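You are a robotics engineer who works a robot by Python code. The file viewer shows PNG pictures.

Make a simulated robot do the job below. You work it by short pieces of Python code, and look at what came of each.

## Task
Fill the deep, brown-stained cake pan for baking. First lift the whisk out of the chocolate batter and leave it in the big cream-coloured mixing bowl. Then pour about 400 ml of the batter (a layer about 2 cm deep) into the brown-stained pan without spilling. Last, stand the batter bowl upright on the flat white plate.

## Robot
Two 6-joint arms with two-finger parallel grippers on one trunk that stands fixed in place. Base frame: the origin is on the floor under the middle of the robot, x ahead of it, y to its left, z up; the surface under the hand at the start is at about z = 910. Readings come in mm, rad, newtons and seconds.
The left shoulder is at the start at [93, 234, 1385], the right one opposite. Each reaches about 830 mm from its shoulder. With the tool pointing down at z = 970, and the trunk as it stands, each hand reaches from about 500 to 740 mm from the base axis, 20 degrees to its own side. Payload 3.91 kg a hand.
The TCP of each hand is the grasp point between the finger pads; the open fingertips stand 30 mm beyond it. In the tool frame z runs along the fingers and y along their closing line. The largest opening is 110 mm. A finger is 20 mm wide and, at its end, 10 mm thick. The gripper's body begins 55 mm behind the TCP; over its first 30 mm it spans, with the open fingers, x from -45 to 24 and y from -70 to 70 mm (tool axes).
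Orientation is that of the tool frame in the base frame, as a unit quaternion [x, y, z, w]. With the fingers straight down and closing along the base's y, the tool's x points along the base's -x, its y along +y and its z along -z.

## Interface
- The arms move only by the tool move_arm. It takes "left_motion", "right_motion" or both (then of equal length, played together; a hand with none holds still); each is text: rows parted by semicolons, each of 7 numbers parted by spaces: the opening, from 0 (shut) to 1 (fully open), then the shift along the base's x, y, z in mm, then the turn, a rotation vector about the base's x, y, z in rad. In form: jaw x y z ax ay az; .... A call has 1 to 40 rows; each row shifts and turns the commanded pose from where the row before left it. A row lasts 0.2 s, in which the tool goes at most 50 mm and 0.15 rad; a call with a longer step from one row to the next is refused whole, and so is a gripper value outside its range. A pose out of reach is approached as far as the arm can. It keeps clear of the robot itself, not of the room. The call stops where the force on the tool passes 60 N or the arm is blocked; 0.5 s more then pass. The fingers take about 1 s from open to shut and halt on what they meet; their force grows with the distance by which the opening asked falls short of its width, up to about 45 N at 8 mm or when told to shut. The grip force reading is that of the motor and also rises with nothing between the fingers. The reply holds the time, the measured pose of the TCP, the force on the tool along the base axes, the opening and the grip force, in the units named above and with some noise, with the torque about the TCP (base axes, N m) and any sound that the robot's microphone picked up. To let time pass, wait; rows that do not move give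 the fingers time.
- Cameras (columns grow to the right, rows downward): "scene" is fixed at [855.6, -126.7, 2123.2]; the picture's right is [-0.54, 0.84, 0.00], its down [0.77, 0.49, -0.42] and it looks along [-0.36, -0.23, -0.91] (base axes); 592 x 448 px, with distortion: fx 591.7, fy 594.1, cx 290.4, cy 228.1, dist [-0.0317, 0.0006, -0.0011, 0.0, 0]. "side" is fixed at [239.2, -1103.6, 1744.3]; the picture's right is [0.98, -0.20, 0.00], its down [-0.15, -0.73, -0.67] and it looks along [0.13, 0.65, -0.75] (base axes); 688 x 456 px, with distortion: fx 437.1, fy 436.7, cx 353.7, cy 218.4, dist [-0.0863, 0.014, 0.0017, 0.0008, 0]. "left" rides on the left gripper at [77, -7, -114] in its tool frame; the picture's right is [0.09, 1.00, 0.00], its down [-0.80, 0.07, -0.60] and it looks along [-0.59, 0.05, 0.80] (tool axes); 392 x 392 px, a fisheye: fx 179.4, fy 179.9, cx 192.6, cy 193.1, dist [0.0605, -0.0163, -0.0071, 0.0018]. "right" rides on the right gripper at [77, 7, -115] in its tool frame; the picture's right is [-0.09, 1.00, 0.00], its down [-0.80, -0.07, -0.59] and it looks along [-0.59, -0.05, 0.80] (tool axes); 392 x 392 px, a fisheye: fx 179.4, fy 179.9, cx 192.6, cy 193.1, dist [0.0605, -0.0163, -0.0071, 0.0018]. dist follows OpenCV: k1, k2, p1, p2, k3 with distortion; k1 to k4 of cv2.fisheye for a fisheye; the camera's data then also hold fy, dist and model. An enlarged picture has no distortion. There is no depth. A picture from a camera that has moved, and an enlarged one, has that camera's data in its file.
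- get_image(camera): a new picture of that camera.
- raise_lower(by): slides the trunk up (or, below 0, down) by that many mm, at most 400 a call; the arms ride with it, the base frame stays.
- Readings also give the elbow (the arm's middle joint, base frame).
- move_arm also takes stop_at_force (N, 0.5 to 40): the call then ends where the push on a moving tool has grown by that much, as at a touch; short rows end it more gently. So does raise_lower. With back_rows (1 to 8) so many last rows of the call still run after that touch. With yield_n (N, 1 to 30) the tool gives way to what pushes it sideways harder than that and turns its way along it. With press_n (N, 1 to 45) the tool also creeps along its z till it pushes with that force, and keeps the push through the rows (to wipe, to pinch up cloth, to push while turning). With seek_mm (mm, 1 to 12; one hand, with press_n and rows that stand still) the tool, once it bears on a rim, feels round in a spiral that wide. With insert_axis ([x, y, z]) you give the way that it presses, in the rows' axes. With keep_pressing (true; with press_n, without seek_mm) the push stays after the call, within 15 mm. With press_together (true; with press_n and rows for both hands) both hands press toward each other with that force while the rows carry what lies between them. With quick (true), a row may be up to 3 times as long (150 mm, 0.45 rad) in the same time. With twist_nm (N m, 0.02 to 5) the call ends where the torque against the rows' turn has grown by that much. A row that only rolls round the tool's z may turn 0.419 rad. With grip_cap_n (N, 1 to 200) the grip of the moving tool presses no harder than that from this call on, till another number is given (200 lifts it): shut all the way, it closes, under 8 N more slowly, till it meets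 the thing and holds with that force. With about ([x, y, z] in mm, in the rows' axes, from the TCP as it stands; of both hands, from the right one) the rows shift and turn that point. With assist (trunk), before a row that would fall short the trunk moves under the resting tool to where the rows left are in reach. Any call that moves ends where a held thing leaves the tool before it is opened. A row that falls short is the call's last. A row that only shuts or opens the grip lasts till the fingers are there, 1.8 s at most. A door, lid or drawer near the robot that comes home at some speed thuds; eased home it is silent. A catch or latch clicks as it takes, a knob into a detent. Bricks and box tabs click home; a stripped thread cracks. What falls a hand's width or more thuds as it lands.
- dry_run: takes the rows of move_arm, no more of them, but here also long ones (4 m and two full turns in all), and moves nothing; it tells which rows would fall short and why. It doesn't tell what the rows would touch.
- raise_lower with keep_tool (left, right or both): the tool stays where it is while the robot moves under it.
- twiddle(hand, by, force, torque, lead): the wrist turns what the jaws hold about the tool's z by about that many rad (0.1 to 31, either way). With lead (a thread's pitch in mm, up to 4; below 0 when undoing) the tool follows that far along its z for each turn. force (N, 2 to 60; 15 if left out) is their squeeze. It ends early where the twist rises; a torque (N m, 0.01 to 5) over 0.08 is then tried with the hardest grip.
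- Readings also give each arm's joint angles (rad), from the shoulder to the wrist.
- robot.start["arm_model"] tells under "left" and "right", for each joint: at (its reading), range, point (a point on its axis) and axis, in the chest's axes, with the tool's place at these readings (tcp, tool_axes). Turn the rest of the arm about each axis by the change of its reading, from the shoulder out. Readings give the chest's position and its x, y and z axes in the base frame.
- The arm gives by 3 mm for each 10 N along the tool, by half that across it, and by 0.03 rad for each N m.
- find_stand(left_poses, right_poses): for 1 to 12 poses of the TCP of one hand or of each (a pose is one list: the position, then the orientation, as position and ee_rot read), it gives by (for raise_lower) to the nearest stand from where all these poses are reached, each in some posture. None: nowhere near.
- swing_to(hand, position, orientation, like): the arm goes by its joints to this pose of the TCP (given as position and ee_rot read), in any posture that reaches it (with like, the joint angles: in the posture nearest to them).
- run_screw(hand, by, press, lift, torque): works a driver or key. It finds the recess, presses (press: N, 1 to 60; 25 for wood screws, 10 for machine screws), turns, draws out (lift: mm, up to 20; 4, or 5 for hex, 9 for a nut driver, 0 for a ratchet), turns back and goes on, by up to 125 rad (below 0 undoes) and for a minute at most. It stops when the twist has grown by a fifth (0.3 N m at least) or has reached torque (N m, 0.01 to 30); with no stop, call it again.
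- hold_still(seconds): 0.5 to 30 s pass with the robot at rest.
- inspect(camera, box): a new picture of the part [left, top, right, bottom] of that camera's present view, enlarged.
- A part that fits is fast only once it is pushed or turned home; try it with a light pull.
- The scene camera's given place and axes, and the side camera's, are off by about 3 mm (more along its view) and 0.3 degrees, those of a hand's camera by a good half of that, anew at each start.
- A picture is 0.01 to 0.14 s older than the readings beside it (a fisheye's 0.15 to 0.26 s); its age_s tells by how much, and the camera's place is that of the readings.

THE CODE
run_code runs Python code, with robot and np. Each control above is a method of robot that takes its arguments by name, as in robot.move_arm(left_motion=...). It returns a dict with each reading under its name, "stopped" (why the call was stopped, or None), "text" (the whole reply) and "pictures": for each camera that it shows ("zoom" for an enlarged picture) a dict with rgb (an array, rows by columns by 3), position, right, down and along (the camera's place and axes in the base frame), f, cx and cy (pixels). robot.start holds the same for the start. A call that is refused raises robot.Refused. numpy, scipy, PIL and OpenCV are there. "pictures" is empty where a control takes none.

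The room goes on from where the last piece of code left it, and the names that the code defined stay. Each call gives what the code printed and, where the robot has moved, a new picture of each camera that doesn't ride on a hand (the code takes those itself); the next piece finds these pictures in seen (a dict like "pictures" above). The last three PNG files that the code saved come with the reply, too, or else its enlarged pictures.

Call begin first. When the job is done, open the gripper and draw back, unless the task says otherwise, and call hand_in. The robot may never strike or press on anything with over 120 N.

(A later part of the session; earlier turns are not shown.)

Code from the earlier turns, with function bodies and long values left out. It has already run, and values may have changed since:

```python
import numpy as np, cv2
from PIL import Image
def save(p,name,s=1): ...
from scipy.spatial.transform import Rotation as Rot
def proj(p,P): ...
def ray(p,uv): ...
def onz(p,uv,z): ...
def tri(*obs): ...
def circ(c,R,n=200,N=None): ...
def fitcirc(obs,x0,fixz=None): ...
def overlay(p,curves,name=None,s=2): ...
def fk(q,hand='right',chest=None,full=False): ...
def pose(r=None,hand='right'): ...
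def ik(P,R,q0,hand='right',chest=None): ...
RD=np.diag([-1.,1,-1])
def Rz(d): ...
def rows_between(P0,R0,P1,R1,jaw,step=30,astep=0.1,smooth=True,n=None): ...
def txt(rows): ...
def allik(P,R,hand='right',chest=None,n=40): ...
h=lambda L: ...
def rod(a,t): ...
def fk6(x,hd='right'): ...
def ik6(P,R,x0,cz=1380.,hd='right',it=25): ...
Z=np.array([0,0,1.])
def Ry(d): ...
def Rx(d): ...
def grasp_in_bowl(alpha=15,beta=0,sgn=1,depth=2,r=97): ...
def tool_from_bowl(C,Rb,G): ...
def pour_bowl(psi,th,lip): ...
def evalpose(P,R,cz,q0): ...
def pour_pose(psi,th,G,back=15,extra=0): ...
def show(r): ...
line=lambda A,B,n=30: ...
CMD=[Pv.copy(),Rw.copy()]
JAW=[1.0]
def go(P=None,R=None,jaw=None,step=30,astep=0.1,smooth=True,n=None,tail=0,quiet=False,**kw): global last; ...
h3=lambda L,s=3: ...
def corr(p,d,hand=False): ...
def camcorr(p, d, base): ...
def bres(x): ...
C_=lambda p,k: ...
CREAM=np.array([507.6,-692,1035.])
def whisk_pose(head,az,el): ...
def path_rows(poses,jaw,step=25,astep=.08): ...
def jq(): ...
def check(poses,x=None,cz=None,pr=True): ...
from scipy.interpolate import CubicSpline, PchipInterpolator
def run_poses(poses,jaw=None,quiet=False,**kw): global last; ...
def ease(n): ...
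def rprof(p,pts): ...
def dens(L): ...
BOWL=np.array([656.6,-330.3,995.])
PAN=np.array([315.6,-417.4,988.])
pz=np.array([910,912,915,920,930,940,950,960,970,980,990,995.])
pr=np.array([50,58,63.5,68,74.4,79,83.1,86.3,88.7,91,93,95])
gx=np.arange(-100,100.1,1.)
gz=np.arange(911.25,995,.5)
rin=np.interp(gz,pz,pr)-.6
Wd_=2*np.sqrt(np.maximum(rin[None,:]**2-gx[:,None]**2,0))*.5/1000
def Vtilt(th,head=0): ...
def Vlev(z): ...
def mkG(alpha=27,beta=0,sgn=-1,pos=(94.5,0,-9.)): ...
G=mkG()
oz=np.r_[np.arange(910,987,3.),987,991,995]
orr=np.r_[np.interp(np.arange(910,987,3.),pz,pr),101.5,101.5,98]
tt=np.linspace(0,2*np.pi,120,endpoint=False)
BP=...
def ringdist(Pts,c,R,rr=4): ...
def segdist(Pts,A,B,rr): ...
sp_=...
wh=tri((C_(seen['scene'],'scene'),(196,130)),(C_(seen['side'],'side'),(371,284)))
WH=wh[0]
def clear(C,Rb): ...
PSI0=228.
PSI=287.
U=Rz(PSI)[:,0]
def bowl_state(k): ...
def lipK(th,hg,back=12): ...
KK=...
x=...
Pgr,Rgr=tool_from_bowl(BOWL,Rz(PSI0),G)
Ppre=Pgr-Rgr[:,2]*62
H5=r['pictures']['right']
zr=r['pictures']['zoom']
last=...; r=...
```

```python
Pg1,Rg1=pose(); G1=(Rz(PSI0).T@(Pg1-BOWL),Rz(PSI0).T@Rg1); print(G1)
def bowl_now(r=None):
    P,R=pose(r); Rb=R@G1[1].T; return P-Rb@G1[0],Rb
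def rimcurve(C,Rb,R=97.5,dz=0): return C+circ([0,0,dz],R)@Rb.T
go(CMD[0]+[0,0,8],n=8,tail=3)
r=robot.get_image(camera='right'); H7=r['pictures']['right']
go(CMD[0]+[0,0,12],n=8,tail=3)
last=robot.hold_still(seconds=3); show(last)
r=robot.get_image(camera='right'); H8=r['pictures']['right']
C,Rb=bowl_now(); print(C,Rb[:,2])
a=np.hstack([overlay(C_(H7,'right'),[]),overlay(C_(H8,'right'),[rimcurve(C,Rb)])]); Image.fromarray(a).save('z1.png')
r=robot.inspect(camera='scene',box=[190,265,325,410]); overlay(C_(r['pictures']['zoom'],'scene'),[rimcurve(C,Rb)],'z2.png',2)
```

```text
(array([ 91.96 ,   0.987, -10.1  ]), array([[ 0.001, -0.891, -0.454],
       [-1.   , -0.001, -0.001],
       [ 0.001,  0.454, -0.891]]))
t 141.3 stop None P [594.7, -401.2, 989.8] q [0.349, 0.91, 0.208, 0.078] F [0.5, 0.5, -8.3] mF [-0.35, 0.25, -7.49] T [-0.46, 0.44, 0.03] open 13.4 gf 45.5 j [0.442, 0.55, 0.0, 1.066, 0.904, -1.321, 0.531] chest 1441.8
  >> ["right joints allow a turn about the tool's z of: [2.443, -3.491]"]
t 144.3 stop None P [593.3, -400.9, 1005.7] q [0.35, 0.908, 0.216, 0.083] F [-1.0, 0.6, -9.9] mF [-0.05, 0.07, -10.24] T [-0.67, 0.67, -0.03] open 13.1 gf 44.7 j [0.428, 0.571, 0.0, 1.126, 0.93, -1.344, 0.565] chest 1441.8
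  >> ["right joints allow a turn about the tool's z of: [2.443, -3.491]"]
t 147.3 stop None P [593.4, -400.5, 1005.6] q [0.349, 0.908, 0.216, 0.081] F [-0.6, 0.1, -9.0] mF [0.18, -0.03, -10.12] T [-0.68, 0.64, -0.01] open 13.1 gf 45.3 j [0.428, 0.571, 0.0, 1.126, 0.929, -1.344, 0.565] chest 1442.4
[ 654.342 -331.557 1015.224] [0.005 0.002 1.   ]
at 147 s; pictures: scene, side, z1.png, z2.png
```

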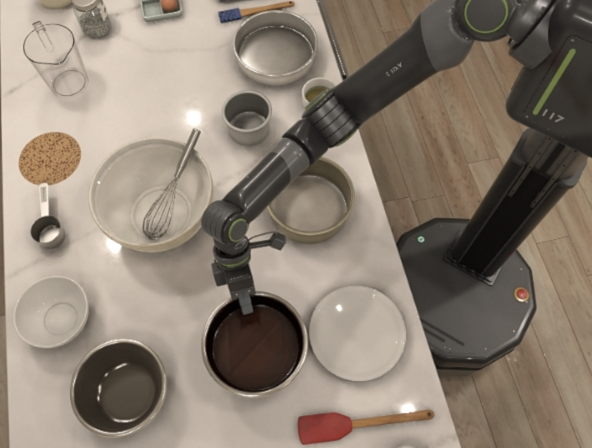

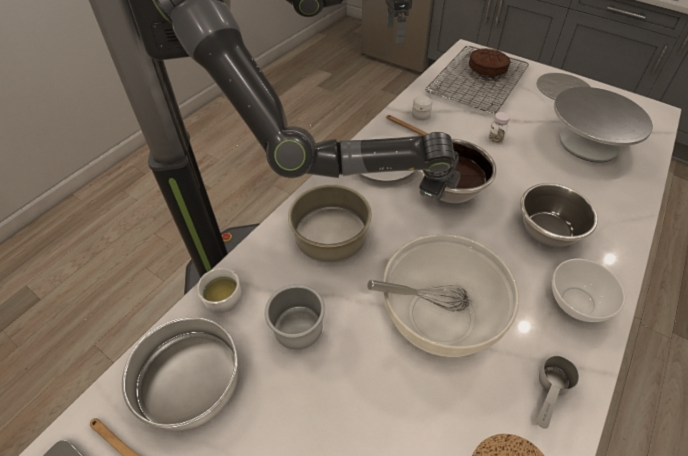

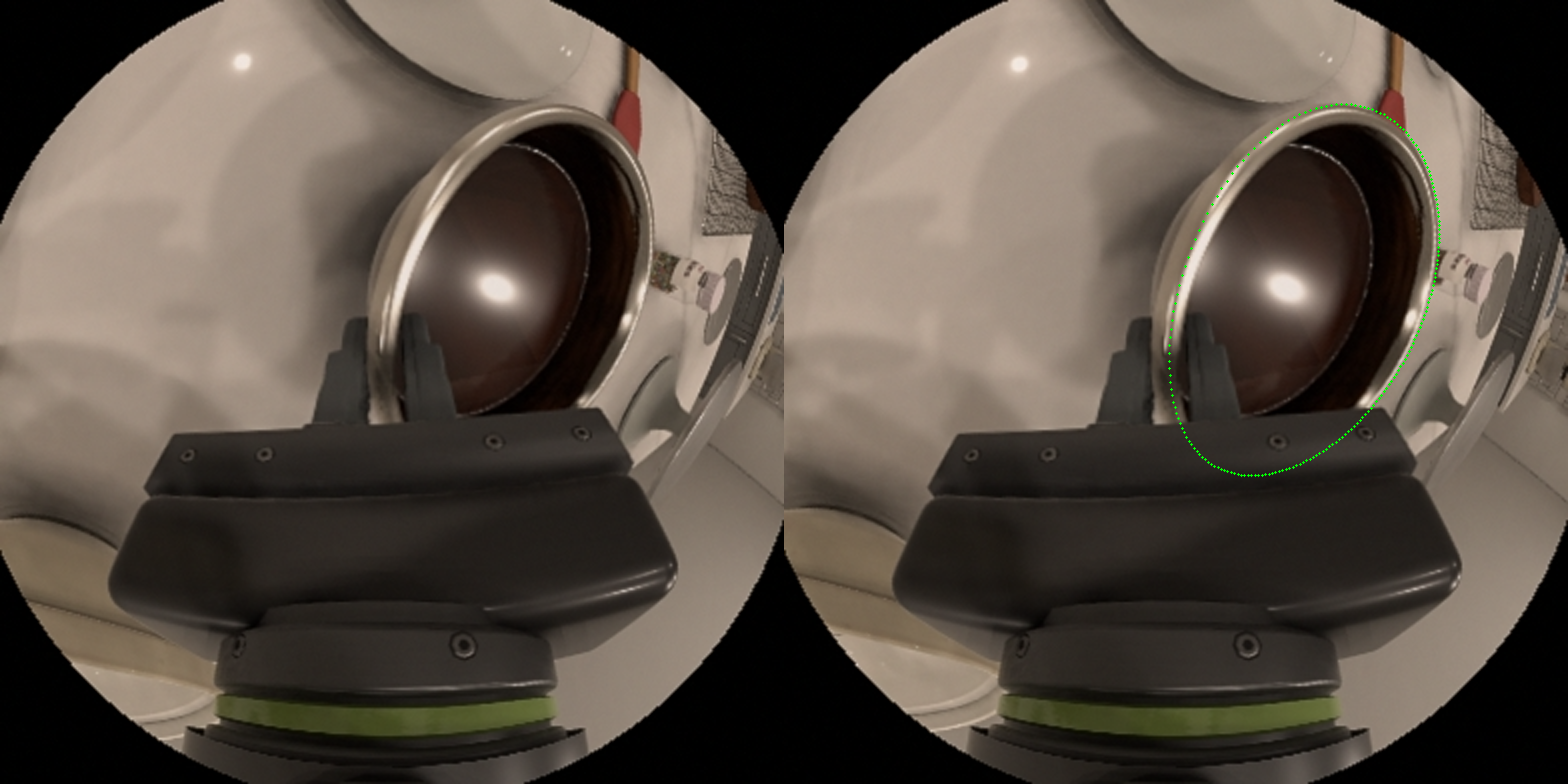

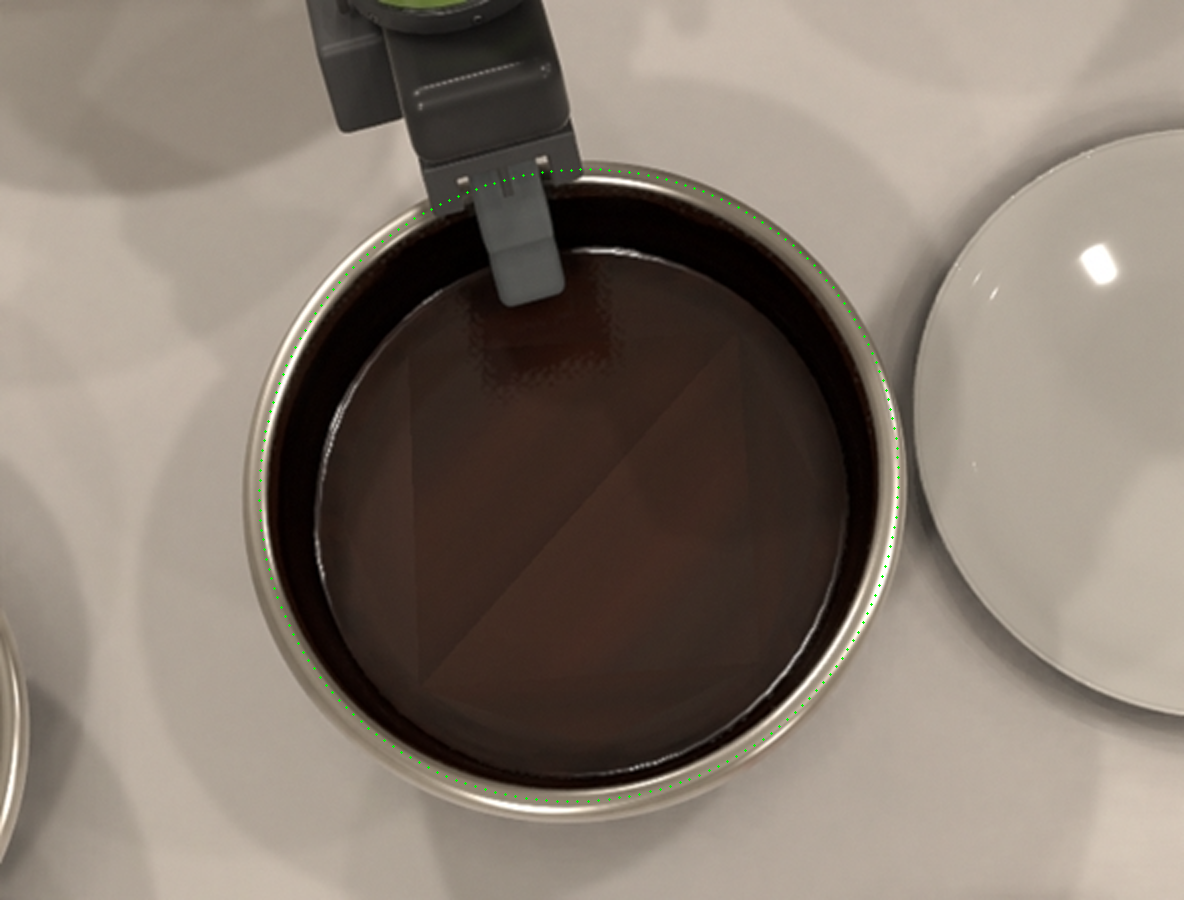

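```python
box_b=[175,45,335,215]
ra=robot.inspect(camera='right',box=box_b)['pictures']['zoom']
Ws=[]
for i in range(2):
    last=robot.hold_still(seconds=15); Ws.append(last['right_mean force'][2]); print(last['right_mean force'],last['right_wrist_torque'],last['right_opening'])
rb=robot.inspect(camera='right',box=box_b)['pictures']['zoom']
d=np.abs(ra['rgb'].astype(int)-rb['rgb'].astype(int)).clip(0,63)*4
save({'rgb':np.hstack([ra['rgb'],rb['rgb'],d])},'z1.png',1.3)
Rb0=CMD[1]@G1[1].T; C0=CMD[0]-Rb0@G1[0]; print(C0,Rot.from_matrix(Rb0).as_euler('ZYX',degrees=True))
K=np.array([[*C0,PSI0,0],[645,-338,1065,229,0],[585,-372,1100,240,0],[470,-428,1112,262,0],[345,-485,1112,PSI,1]])
sp=PchipInterpolator([0,.15,.35,.65,1],K)
ks=sp(ease(60)); carry=[tool_from_bowl(*bowl_state(k),G1) for k in ks]
check(carry[::10]+carry[-1:]); print([clear(*bowl_state(k)) for k in ks[25::5]])
print(robot.dry_run(right_motion=txt(path_rows([tuple(CMD)]+carry[3::4],0,100,1)))['text'])
```

```text
[-0.05, -0.03, -10.14] [-0.68, 0.65, 0.04] 13.1
[0.05, 0.0, -10.04] [-0.72, 0.66, -0.01] 13.1
[ 654.246 -331.602 1016.133] [-132.074    0.021    0.057]
[ 593. -401. 1006.] [ 0.44  0.56  1.09  0.93 -1.33  0.54] err 0.2 margin 0.67 elbow [ 250. -413. 1188.]
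[ 591. -403. 1035.] [ 0.43  0.6   1.18  0.95 -1.39  0.6 ] err 0.0 margin 0.61 elbow [ 246. -424. 1194.]
[ 560. -432. 1081.] [ 0.39  0.74  1.29  1.11 -1.5   0.54] err 0.1 margin 0.51 elbow [ 225. -464. 1216.]
[ 492. -493. 1099.] [ 0.28  0.93  1.28  1.36 -1.6   0.17] err 0.0 margin 0.41 elbow [ 183. -513. 1252.]
[ 428. -541. 1102.] [ 0.19  1.05  1.23  1.48 -1.7  -0.23] err 0.2 margin 0.3 elbow [ 152. -538. 1278.]
[ 386. -566. 1103.] [ 0.12  1.11  1.22  1.5  -1.76 -0.48] err 0.0 margin 0.25 elbow [ 132. -550. 1293.]
[ 373. -573. 1104.] [ 0.1   1.13  1.22  1.51 -1.77 -0.56] err 0.0 margin 0.24 elbow [ 125. -553. 1298.]
[{'pan': 99, 'cream': 106, 'small': 315, 'whisk': 224, 'low': 1018}, {'pan': 61, 'cream': 80, 'small': 267, 'whisk': 193, 'low': 1025}, {'pan': 40, 'cream': 62, 'small': 221, 'whisk': 161, 'low': 1027}, {'pan': 39, 'cream': 53, 'small': 179, 'whisk': 133, 'low': 1027}, {'pan': 39, 'cream': 52, 'small': 146, 'whisk': 111, 'low': 1027}, {'pan': 39, 'cream': 55, 'small': 123, 'whisk': 98, 'low': 1026}, {'pan': 39, 'cream': 58, 'small': 110, 'whisk': 92, 'low': 1026}]
every row is in reach
at 177 s; pictures: scene, side, z1.png
```

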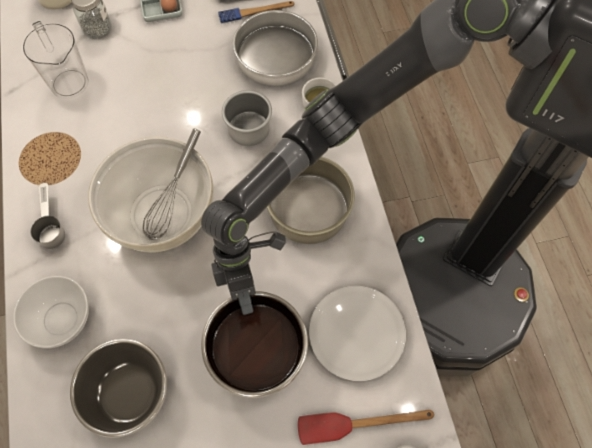

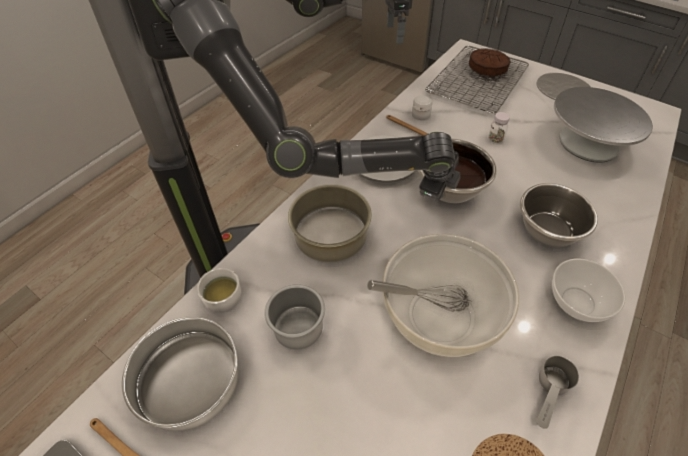

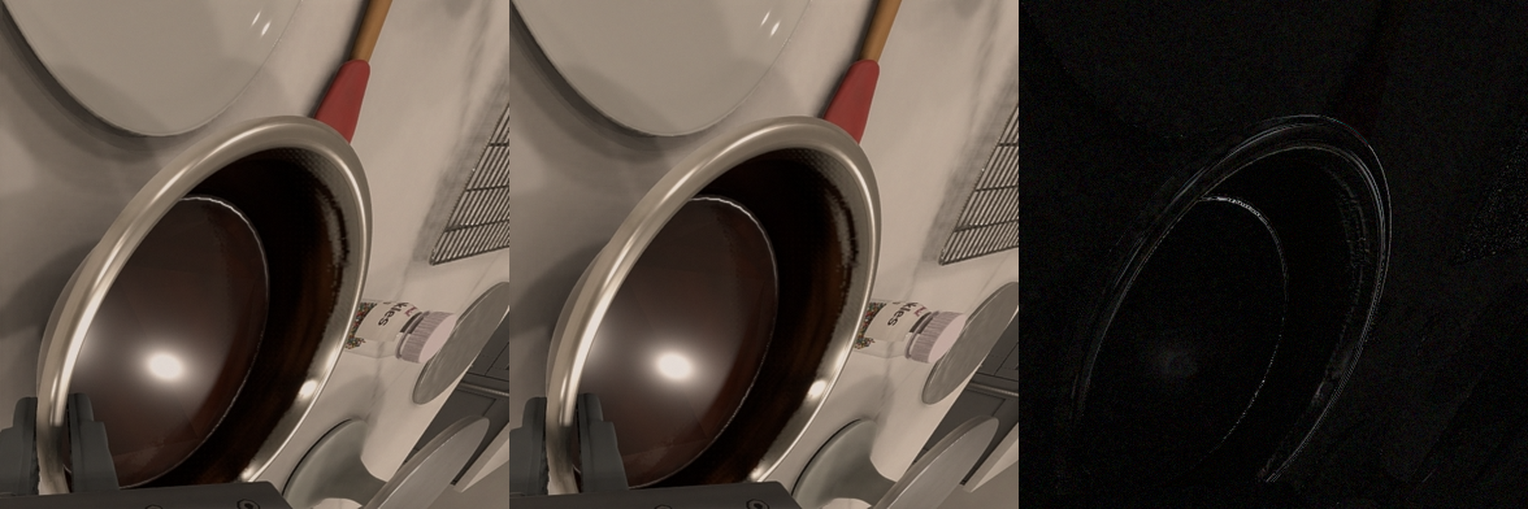

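```python
W0=-np.mean(Ws)
ks=sp(ease(40)); carry=[tool_from_bowl(*bowl_state(k),G1) for k in ks]
run_poses(carry)
last=robot.hold_still(seconds=10); show(last)
C,Rb=bowl_now(); print(C,Rot.from_matrix(Rb).as_euler('ZYX',degrees=True))
r=robot.get_image(camera='right'); H9=r['pictures']['right']; overlay(C_(H9,'right'),[rimcurve(C,Rb),circ(PAN,93.5)],'z1.png',2)
r=robot.inspect(camera='scene',box=[195,85,375,255]); overlay(C_(r['pictures']['zoom'],'scene'),[rimcurve(C,Rb),circ(PAN,93.5)],'z2.png',2)
```

```text
t 186.3 stop None P [373.4, -574.0, 1102.3] q [-0.145, 0.964, 0.22, -0.035] F [-0.1, 0.4, -10.4] mF None T [-0.93, -0.3, 0.0] open 13.1 gf 45.0 j [0.077, 1.152, 0.0, 1.257, 1.527, -1.754, -0.541] chest 1440.8
  >> ["right joints allow a turn about the tool's z of: [3.491, -2.443]"]
t 196.3 stop None P [373.2, -574.2, 1102.5] q [-0.145, 0.964, 0.221, -0.035] F [0.2, -0.7, -10.0] mF [0.08, 0.01, -10.14] T [-0.92, -0.25, 0.02] open 13.1 gf 45.1 j [0.077, 1.152, 0.0, 1.255, 1.529, -1.756, -0.543] chest 1440.8
[ 345.214 -486.407 1110.794] [-72.918  -1.126  -0.135]
at 196 s; pictures: scene, side, z1.png, z2.png
```

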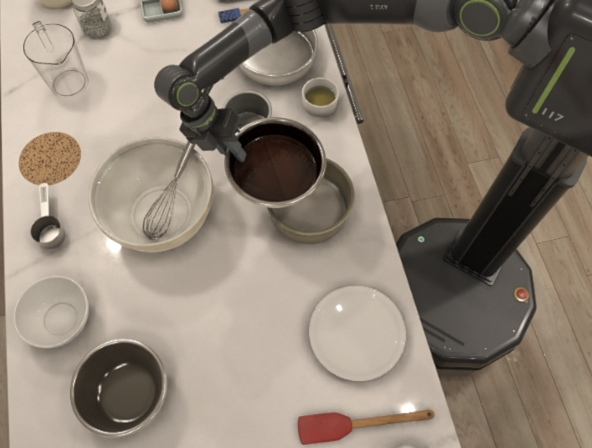

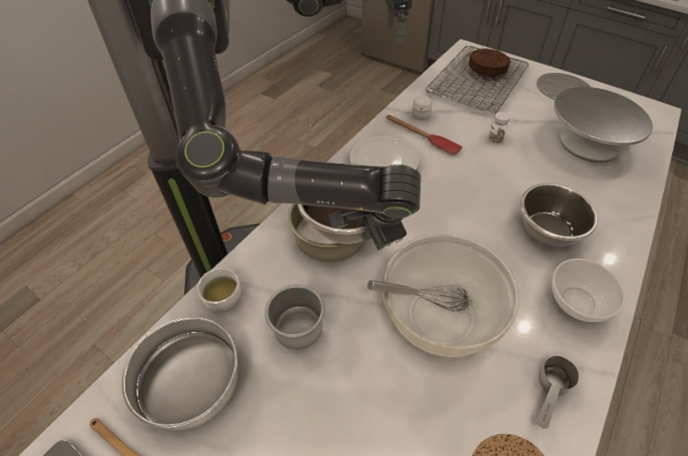

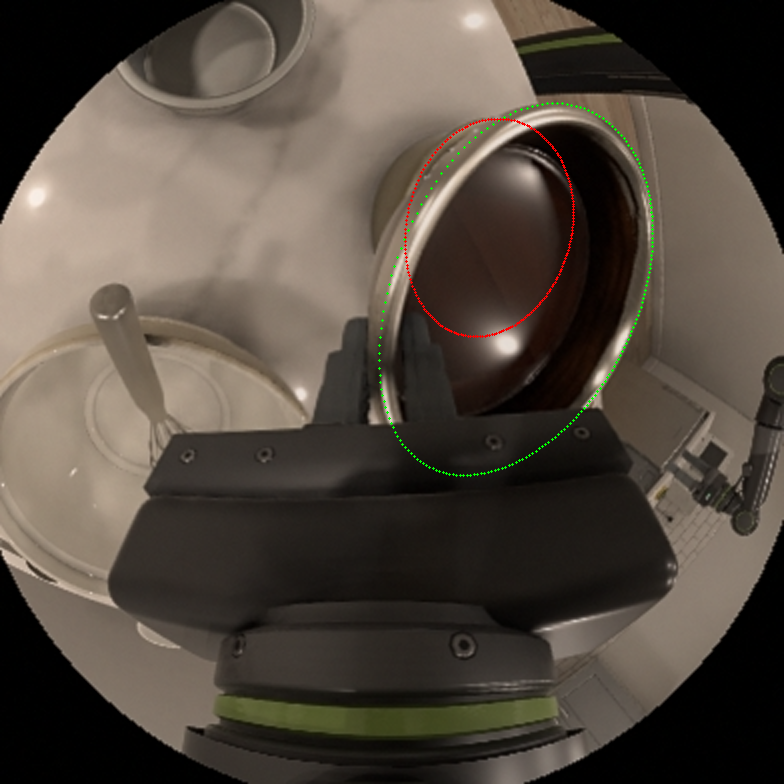

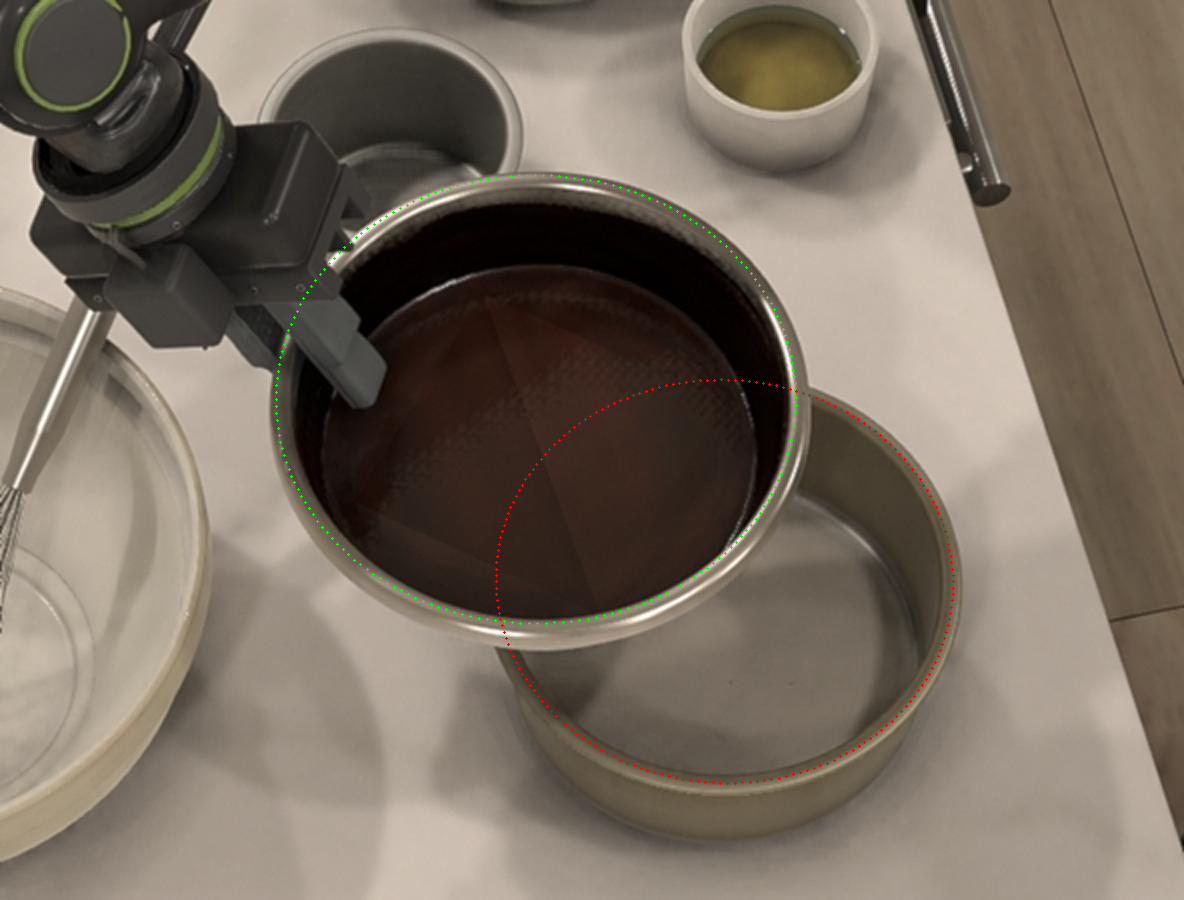

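```python
SAG=1.5
def pourK(th,back=2,low=1006):
    Rb=Rz(PSI)@Ry(-th); C=PAN+U*back-Rb@np.array([-99.,0,-2]); C[2]=low-(BP@Rb.T)[:,2].min(); return np.array([*C,PSI,th])
G2=(Ry(SAG)@(G1[0]-[92,0,-10])+[92,0,-10],Ry(SAG)@G1[1])
def toolK(k): return tool_from_bowl(*bowl_state(k),G2)
def bowl_now(r=None):
    P,R=pose(r); Rb=R@G2[1].T; return P-Rb@G2[0],Rb
def tilt_now(): return np.degrees(np.arccos(bowl_now()[1][2,2]))
Rb0=CMD[1]@G2[1].T; C0=CMD[0]-Rb0@G2[0]; th0=np.degrees(np.arccos(Rb0[2,2])); print(C0,th0)
K=np.array([[*C0,PSI,th0],pourK(10,-10,1016),pourK(18)])
ks=PchipInterpolator([0,.5,1],K)(ease(22)); print([clear(*bowl_state(k)) for k in ks[::7]]); print([(t,clear(*bowl_state(pourK(t)))) for t in (24,30,36,42)])
run_poses([toolK(k) for k in ks]); TH=[18.]
last=robot.hold_still(seconds=10); show(last); print(tilt_now())
def look(n1='z1.png',n2='z2.png'):
    r=robot.inspect(camera='scene',box=[215,105,375,250]); a=r['pictures']['zoom']; save(a,n1,2)
    r=robot.inspect(camera='right',box=box_b); b=r['pictures']['zoom']; save(b,n2,2); return a,b
a,b=look()
```

```text
[ 344.945 -484.82  1109.585] 2.5000000000003904
[{'pan': 36, 'cream': 57, 'small': 105, 'whisk': 90, 'low': 1022}, {'pan': 35, 'cream': 50, 'small': 96, 'whisk': 84, 'low': 1019}, {'pan': 28, 'cream': 39, 'small': 87, 'whisk': 74, 'low': 1011}, {'pan': 22, 'cream': 34, 'small': 84, 'whisk': 70, 'low': 1006}]
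[(24, {'pan': 22, 'cream': 37, 'small': 87, 'whisk': 72, 'low': 1006}), (30, {'pan': 21, 'cream': 43, 'small': 90, 'whisk': 74, 'low': 1006}), (36, {'pan': 21, 'cream': 49, 'small': 93, 'whisk': 78, 'low': 1006}), (42, {'pan': 20, 'cream': 56, 'small': 96, 'whisk': 84, 'low': 1006})]
t 200.9 stop None P [371.3, -595.9, 1121.4] q [-0.149, 0.985, 0.091, -0.016] F [0.8, -0.4, -9.0] mF None T [-0.83, -0.21, 0.02] open 13.1 gf 45.7 j [-0.042, 1.274, 0.0, 1.45, 1.447, -1.571, -0.433] chest 1440.8
  >> ["right joints allow a turn about the tool's z of: [3.316, -2.443]"]
t 210.9 stop None P [371.6, -595.8, 1121.6] q [-0.149, 0.984, 0.091, -0.016] F [0.2, -0.1, -10.3] mF [0.02, 0.02, -10.11] T [-0.88, -0.29, 0.01] open 13.1 gf 45.4 j [-0.04, 1.274, 0.0, 1.45, 1.445, -1.573, -0.433] chest 1440.8
17.87471756680846
at 211 s; pictures: scene, side, z1.png, z2.png
```

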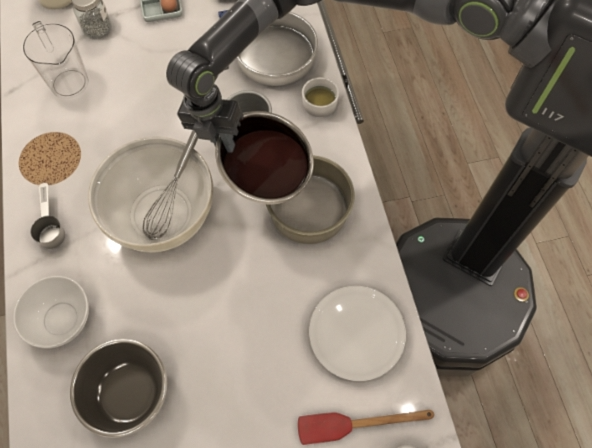

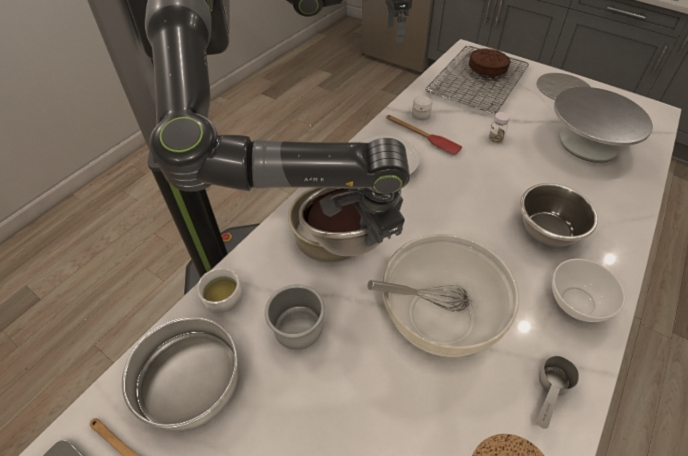

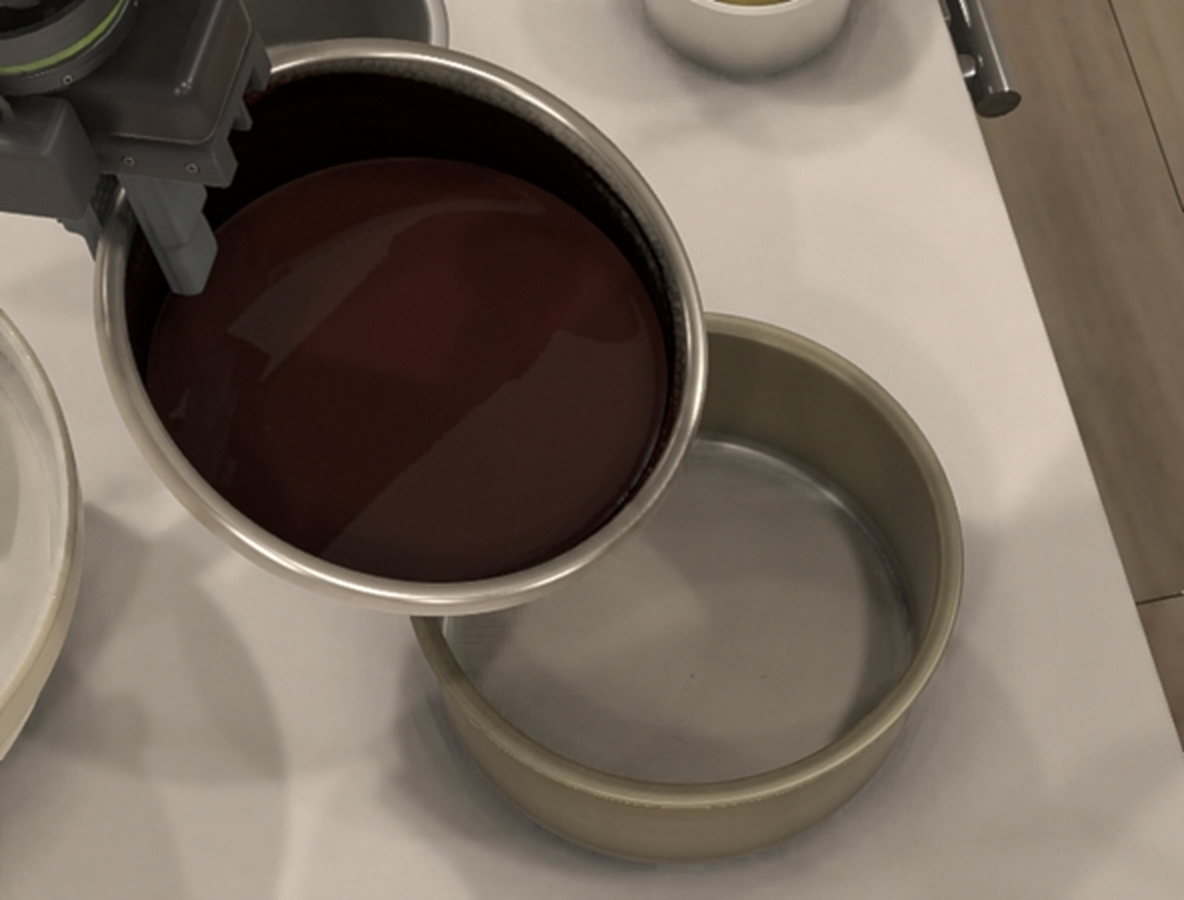

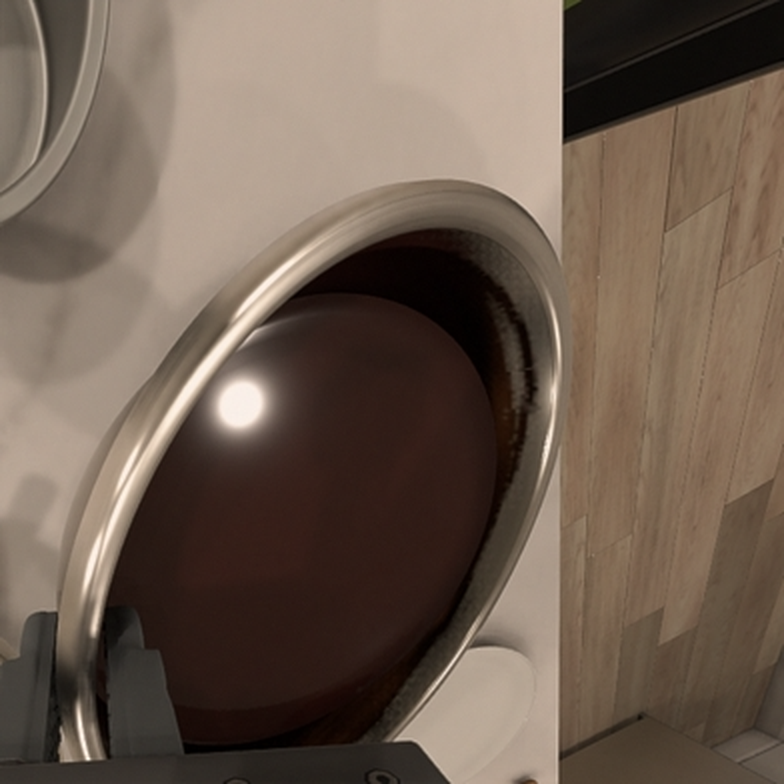

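```python
def tilt_to(th,n,**kw):
    ths=TH[0]+(th-TH[0])*ease(n); run_poses([toolK(pourK(t)) for t in ths],quiet=True,**kw); TH[0]=th
W0=10.11
def weigh(s):
    global last
    last=robot.hold_still(seconds=s); w=-last['right_mean force'][2]; print('t',last['clock'],'tilt',round(tilt_now(),1),'W',w,'lost g',round((W0-w)/9.81*1000),'T',last['right_wrist_torque'],'open',last['right_opening'],[l for l in last['text'].split('\n') if 'sound' in l or 'heard' in l]); return w
def snap(): return robot.inspect(camera='scene',box=[235,135,365,250])['pictures']['zoom']
tilt_to(28,12)
fr=[snap()]
for i in range(3): weigh(2); fr.append(snap())
save({'rgb':np.vstack([np.hstack([f['rgb'] for f in fr[:2]]),np.hstack([f['rgb'] for f in fr[2:]])])},'z1.png')
save(robot.inspect(camera='right',box=box_b)['pictures']['zoom'],'z2.png',2)
```

```text
t 216.8 tilt 27.7 W 10.25 lost g -14 T [-0.8, -0.21, 0.02] open 13.1 []
t 220.0 tilt 27.7 W 10.2 lost g -9 T [-0.8, -0.19, 0.02] open 13.1 []
t 223.2 tilt 27.7 W 9.99 lost g 12 T [-0.78, -0.24, 0.02] open 13.1 []
at 226 s; pictures: scene, side, z1.png, z2.png
```

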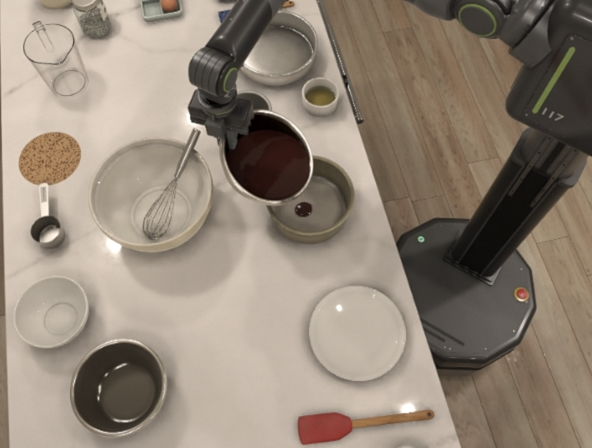

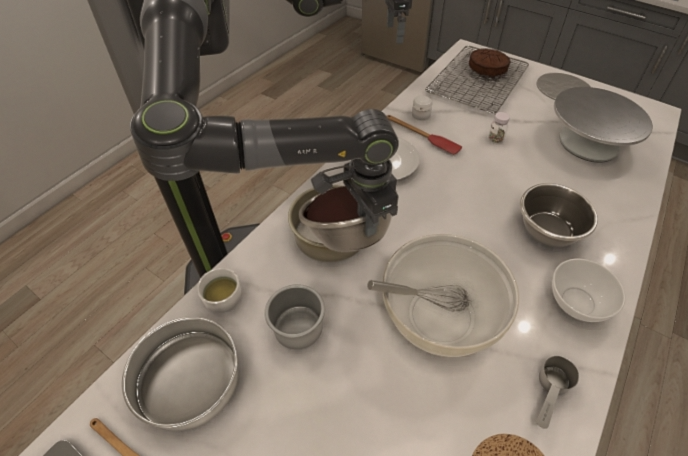

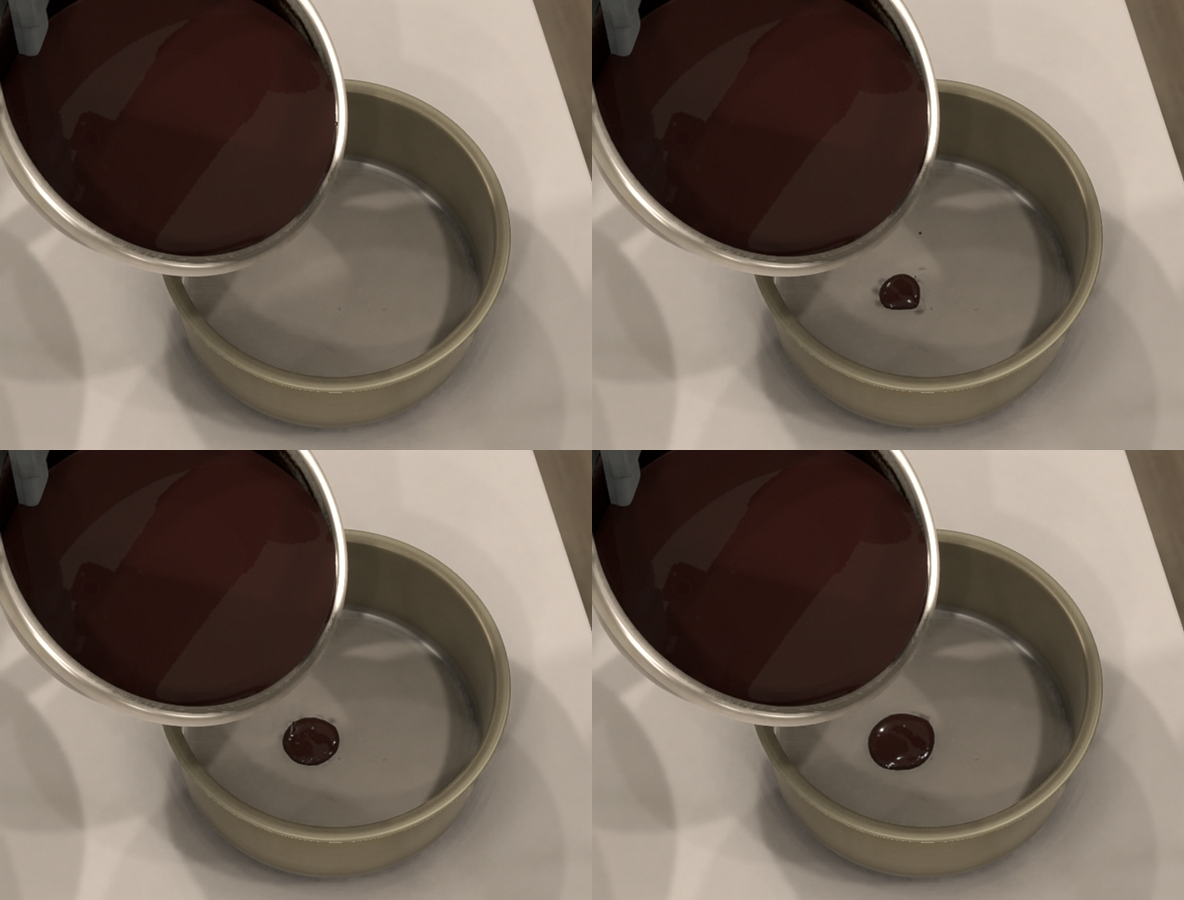

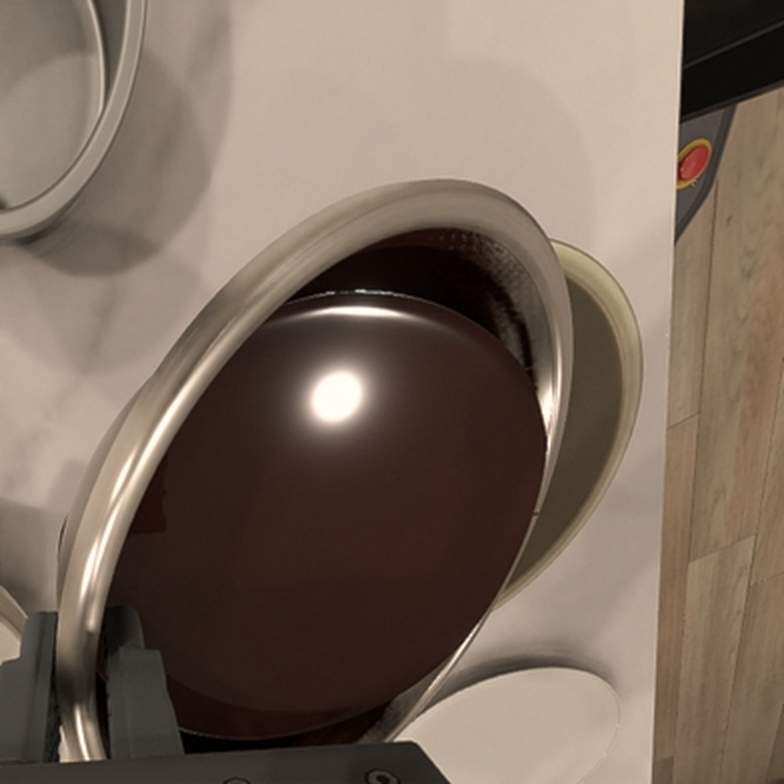

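```python
pud=onz(C_(fr[-1],'scene'),[(309,291)],914)[0]; print('puddle',pud,'along U',(pud-PAN)[:2]@U[:2])
def grid(fr,name):
    save({'rgb':np.vstack([np.hstack([f['rgb'] for f in fr[:2]]),np.hstack([f['rgb'] for f in fr[2:4]])])},name)
tilt_to(35,10)
fr=[snap()]
for i in range(3):
    w=weigh(2); fr.append(snap())
    if W0-w>3.3: tilt_to(22,6)
grid(fr,'z1.png')
```

```text
puddle [ 323.216 -427.253  914.   ] along U 11.64876079918218
t 234.4 tilt 34.7 W 8.24 lost g 191 T [-0.61, -0.2, 0.02] open 13.5 []
t 236.4 tilt 34.7 W 7.86 lost g 229 T [-0.57, -0.13, 0.01] open 13.5 []
t 238.4 tilt 34.7 W 7.66 lost g 250 T [-0.58, -0.12, 0.0] open 13.5 []
at 238 s; pictures: scene, side, z1.png
```

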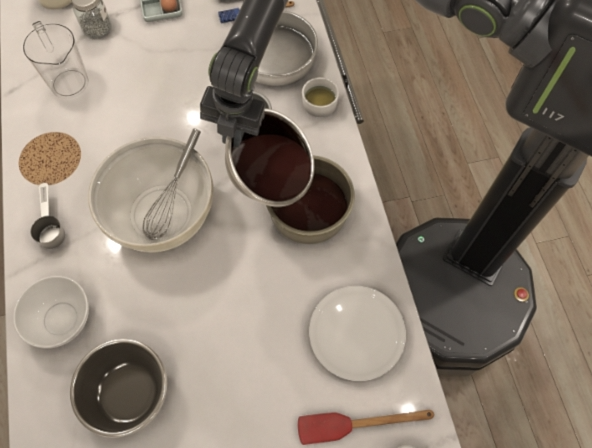

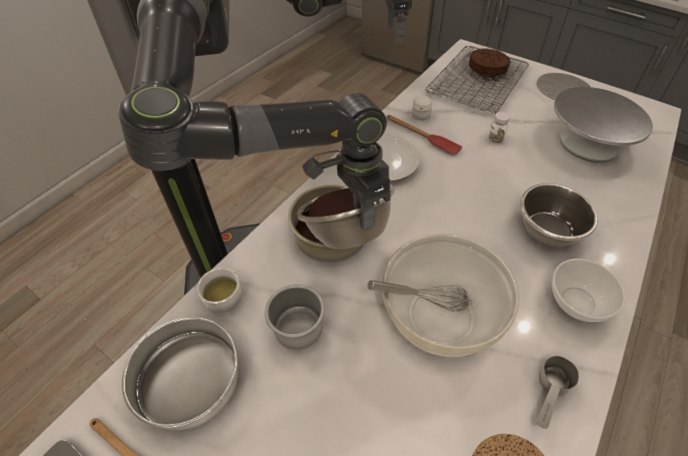

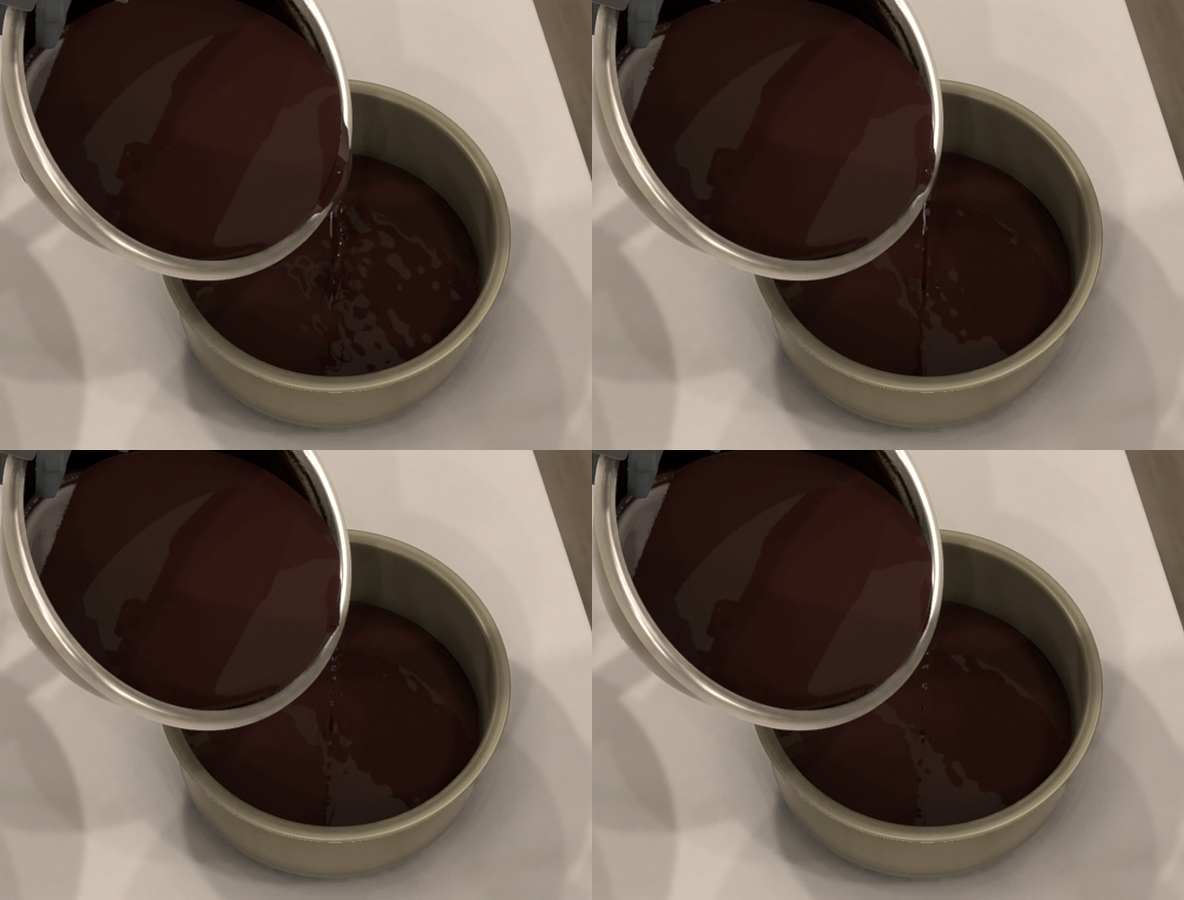

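```python
tilt_to(39,8)
fr=[snap()]
for i in range(3):
    w=weigh(2); fr.append(snap())
    if W0-w>3.7: break
tilt_to(22,10)
weigh(4); w1=weigh(20)
while len(fr)<4: fr.append(snap())
grid(fr,'z1.png')
r=robot.inspect(camera='scene',box=[260,150,362,245]); zs=r['pictures']['zoom']; save(zs,'z2.png',2)
save(robot.inspect(camera='right',box=box_b)['pictures']['zoom'],'z3.png',2)
```

```text
t 242.4 tilt 38.5 W 6.8 lost g 337 T [-0.5, -0.15, 0.0] open 13.5 []
t 244.4 tilt 38.5 W 6.71 lost g 347 T [-0.48, -0.11, -0.02] open 13.5 []
t 246.4 tilt 38.5 W 6.48 lost g 370 T [-0.43, -0.2, 0.0] open 13.4 []
t 253.6 tilt 22.2 W 6.46 lost g 372 T [-0.53, -0.2, 0.01] open 13.4 []
t 273.6 tilt 22.2 W 6.59 lost g 359 T [-0.55, -0.17, -0.01] open 13.4 []
at 274 s; pictures: scene, side, z1.png, z2.png, z3.png
```

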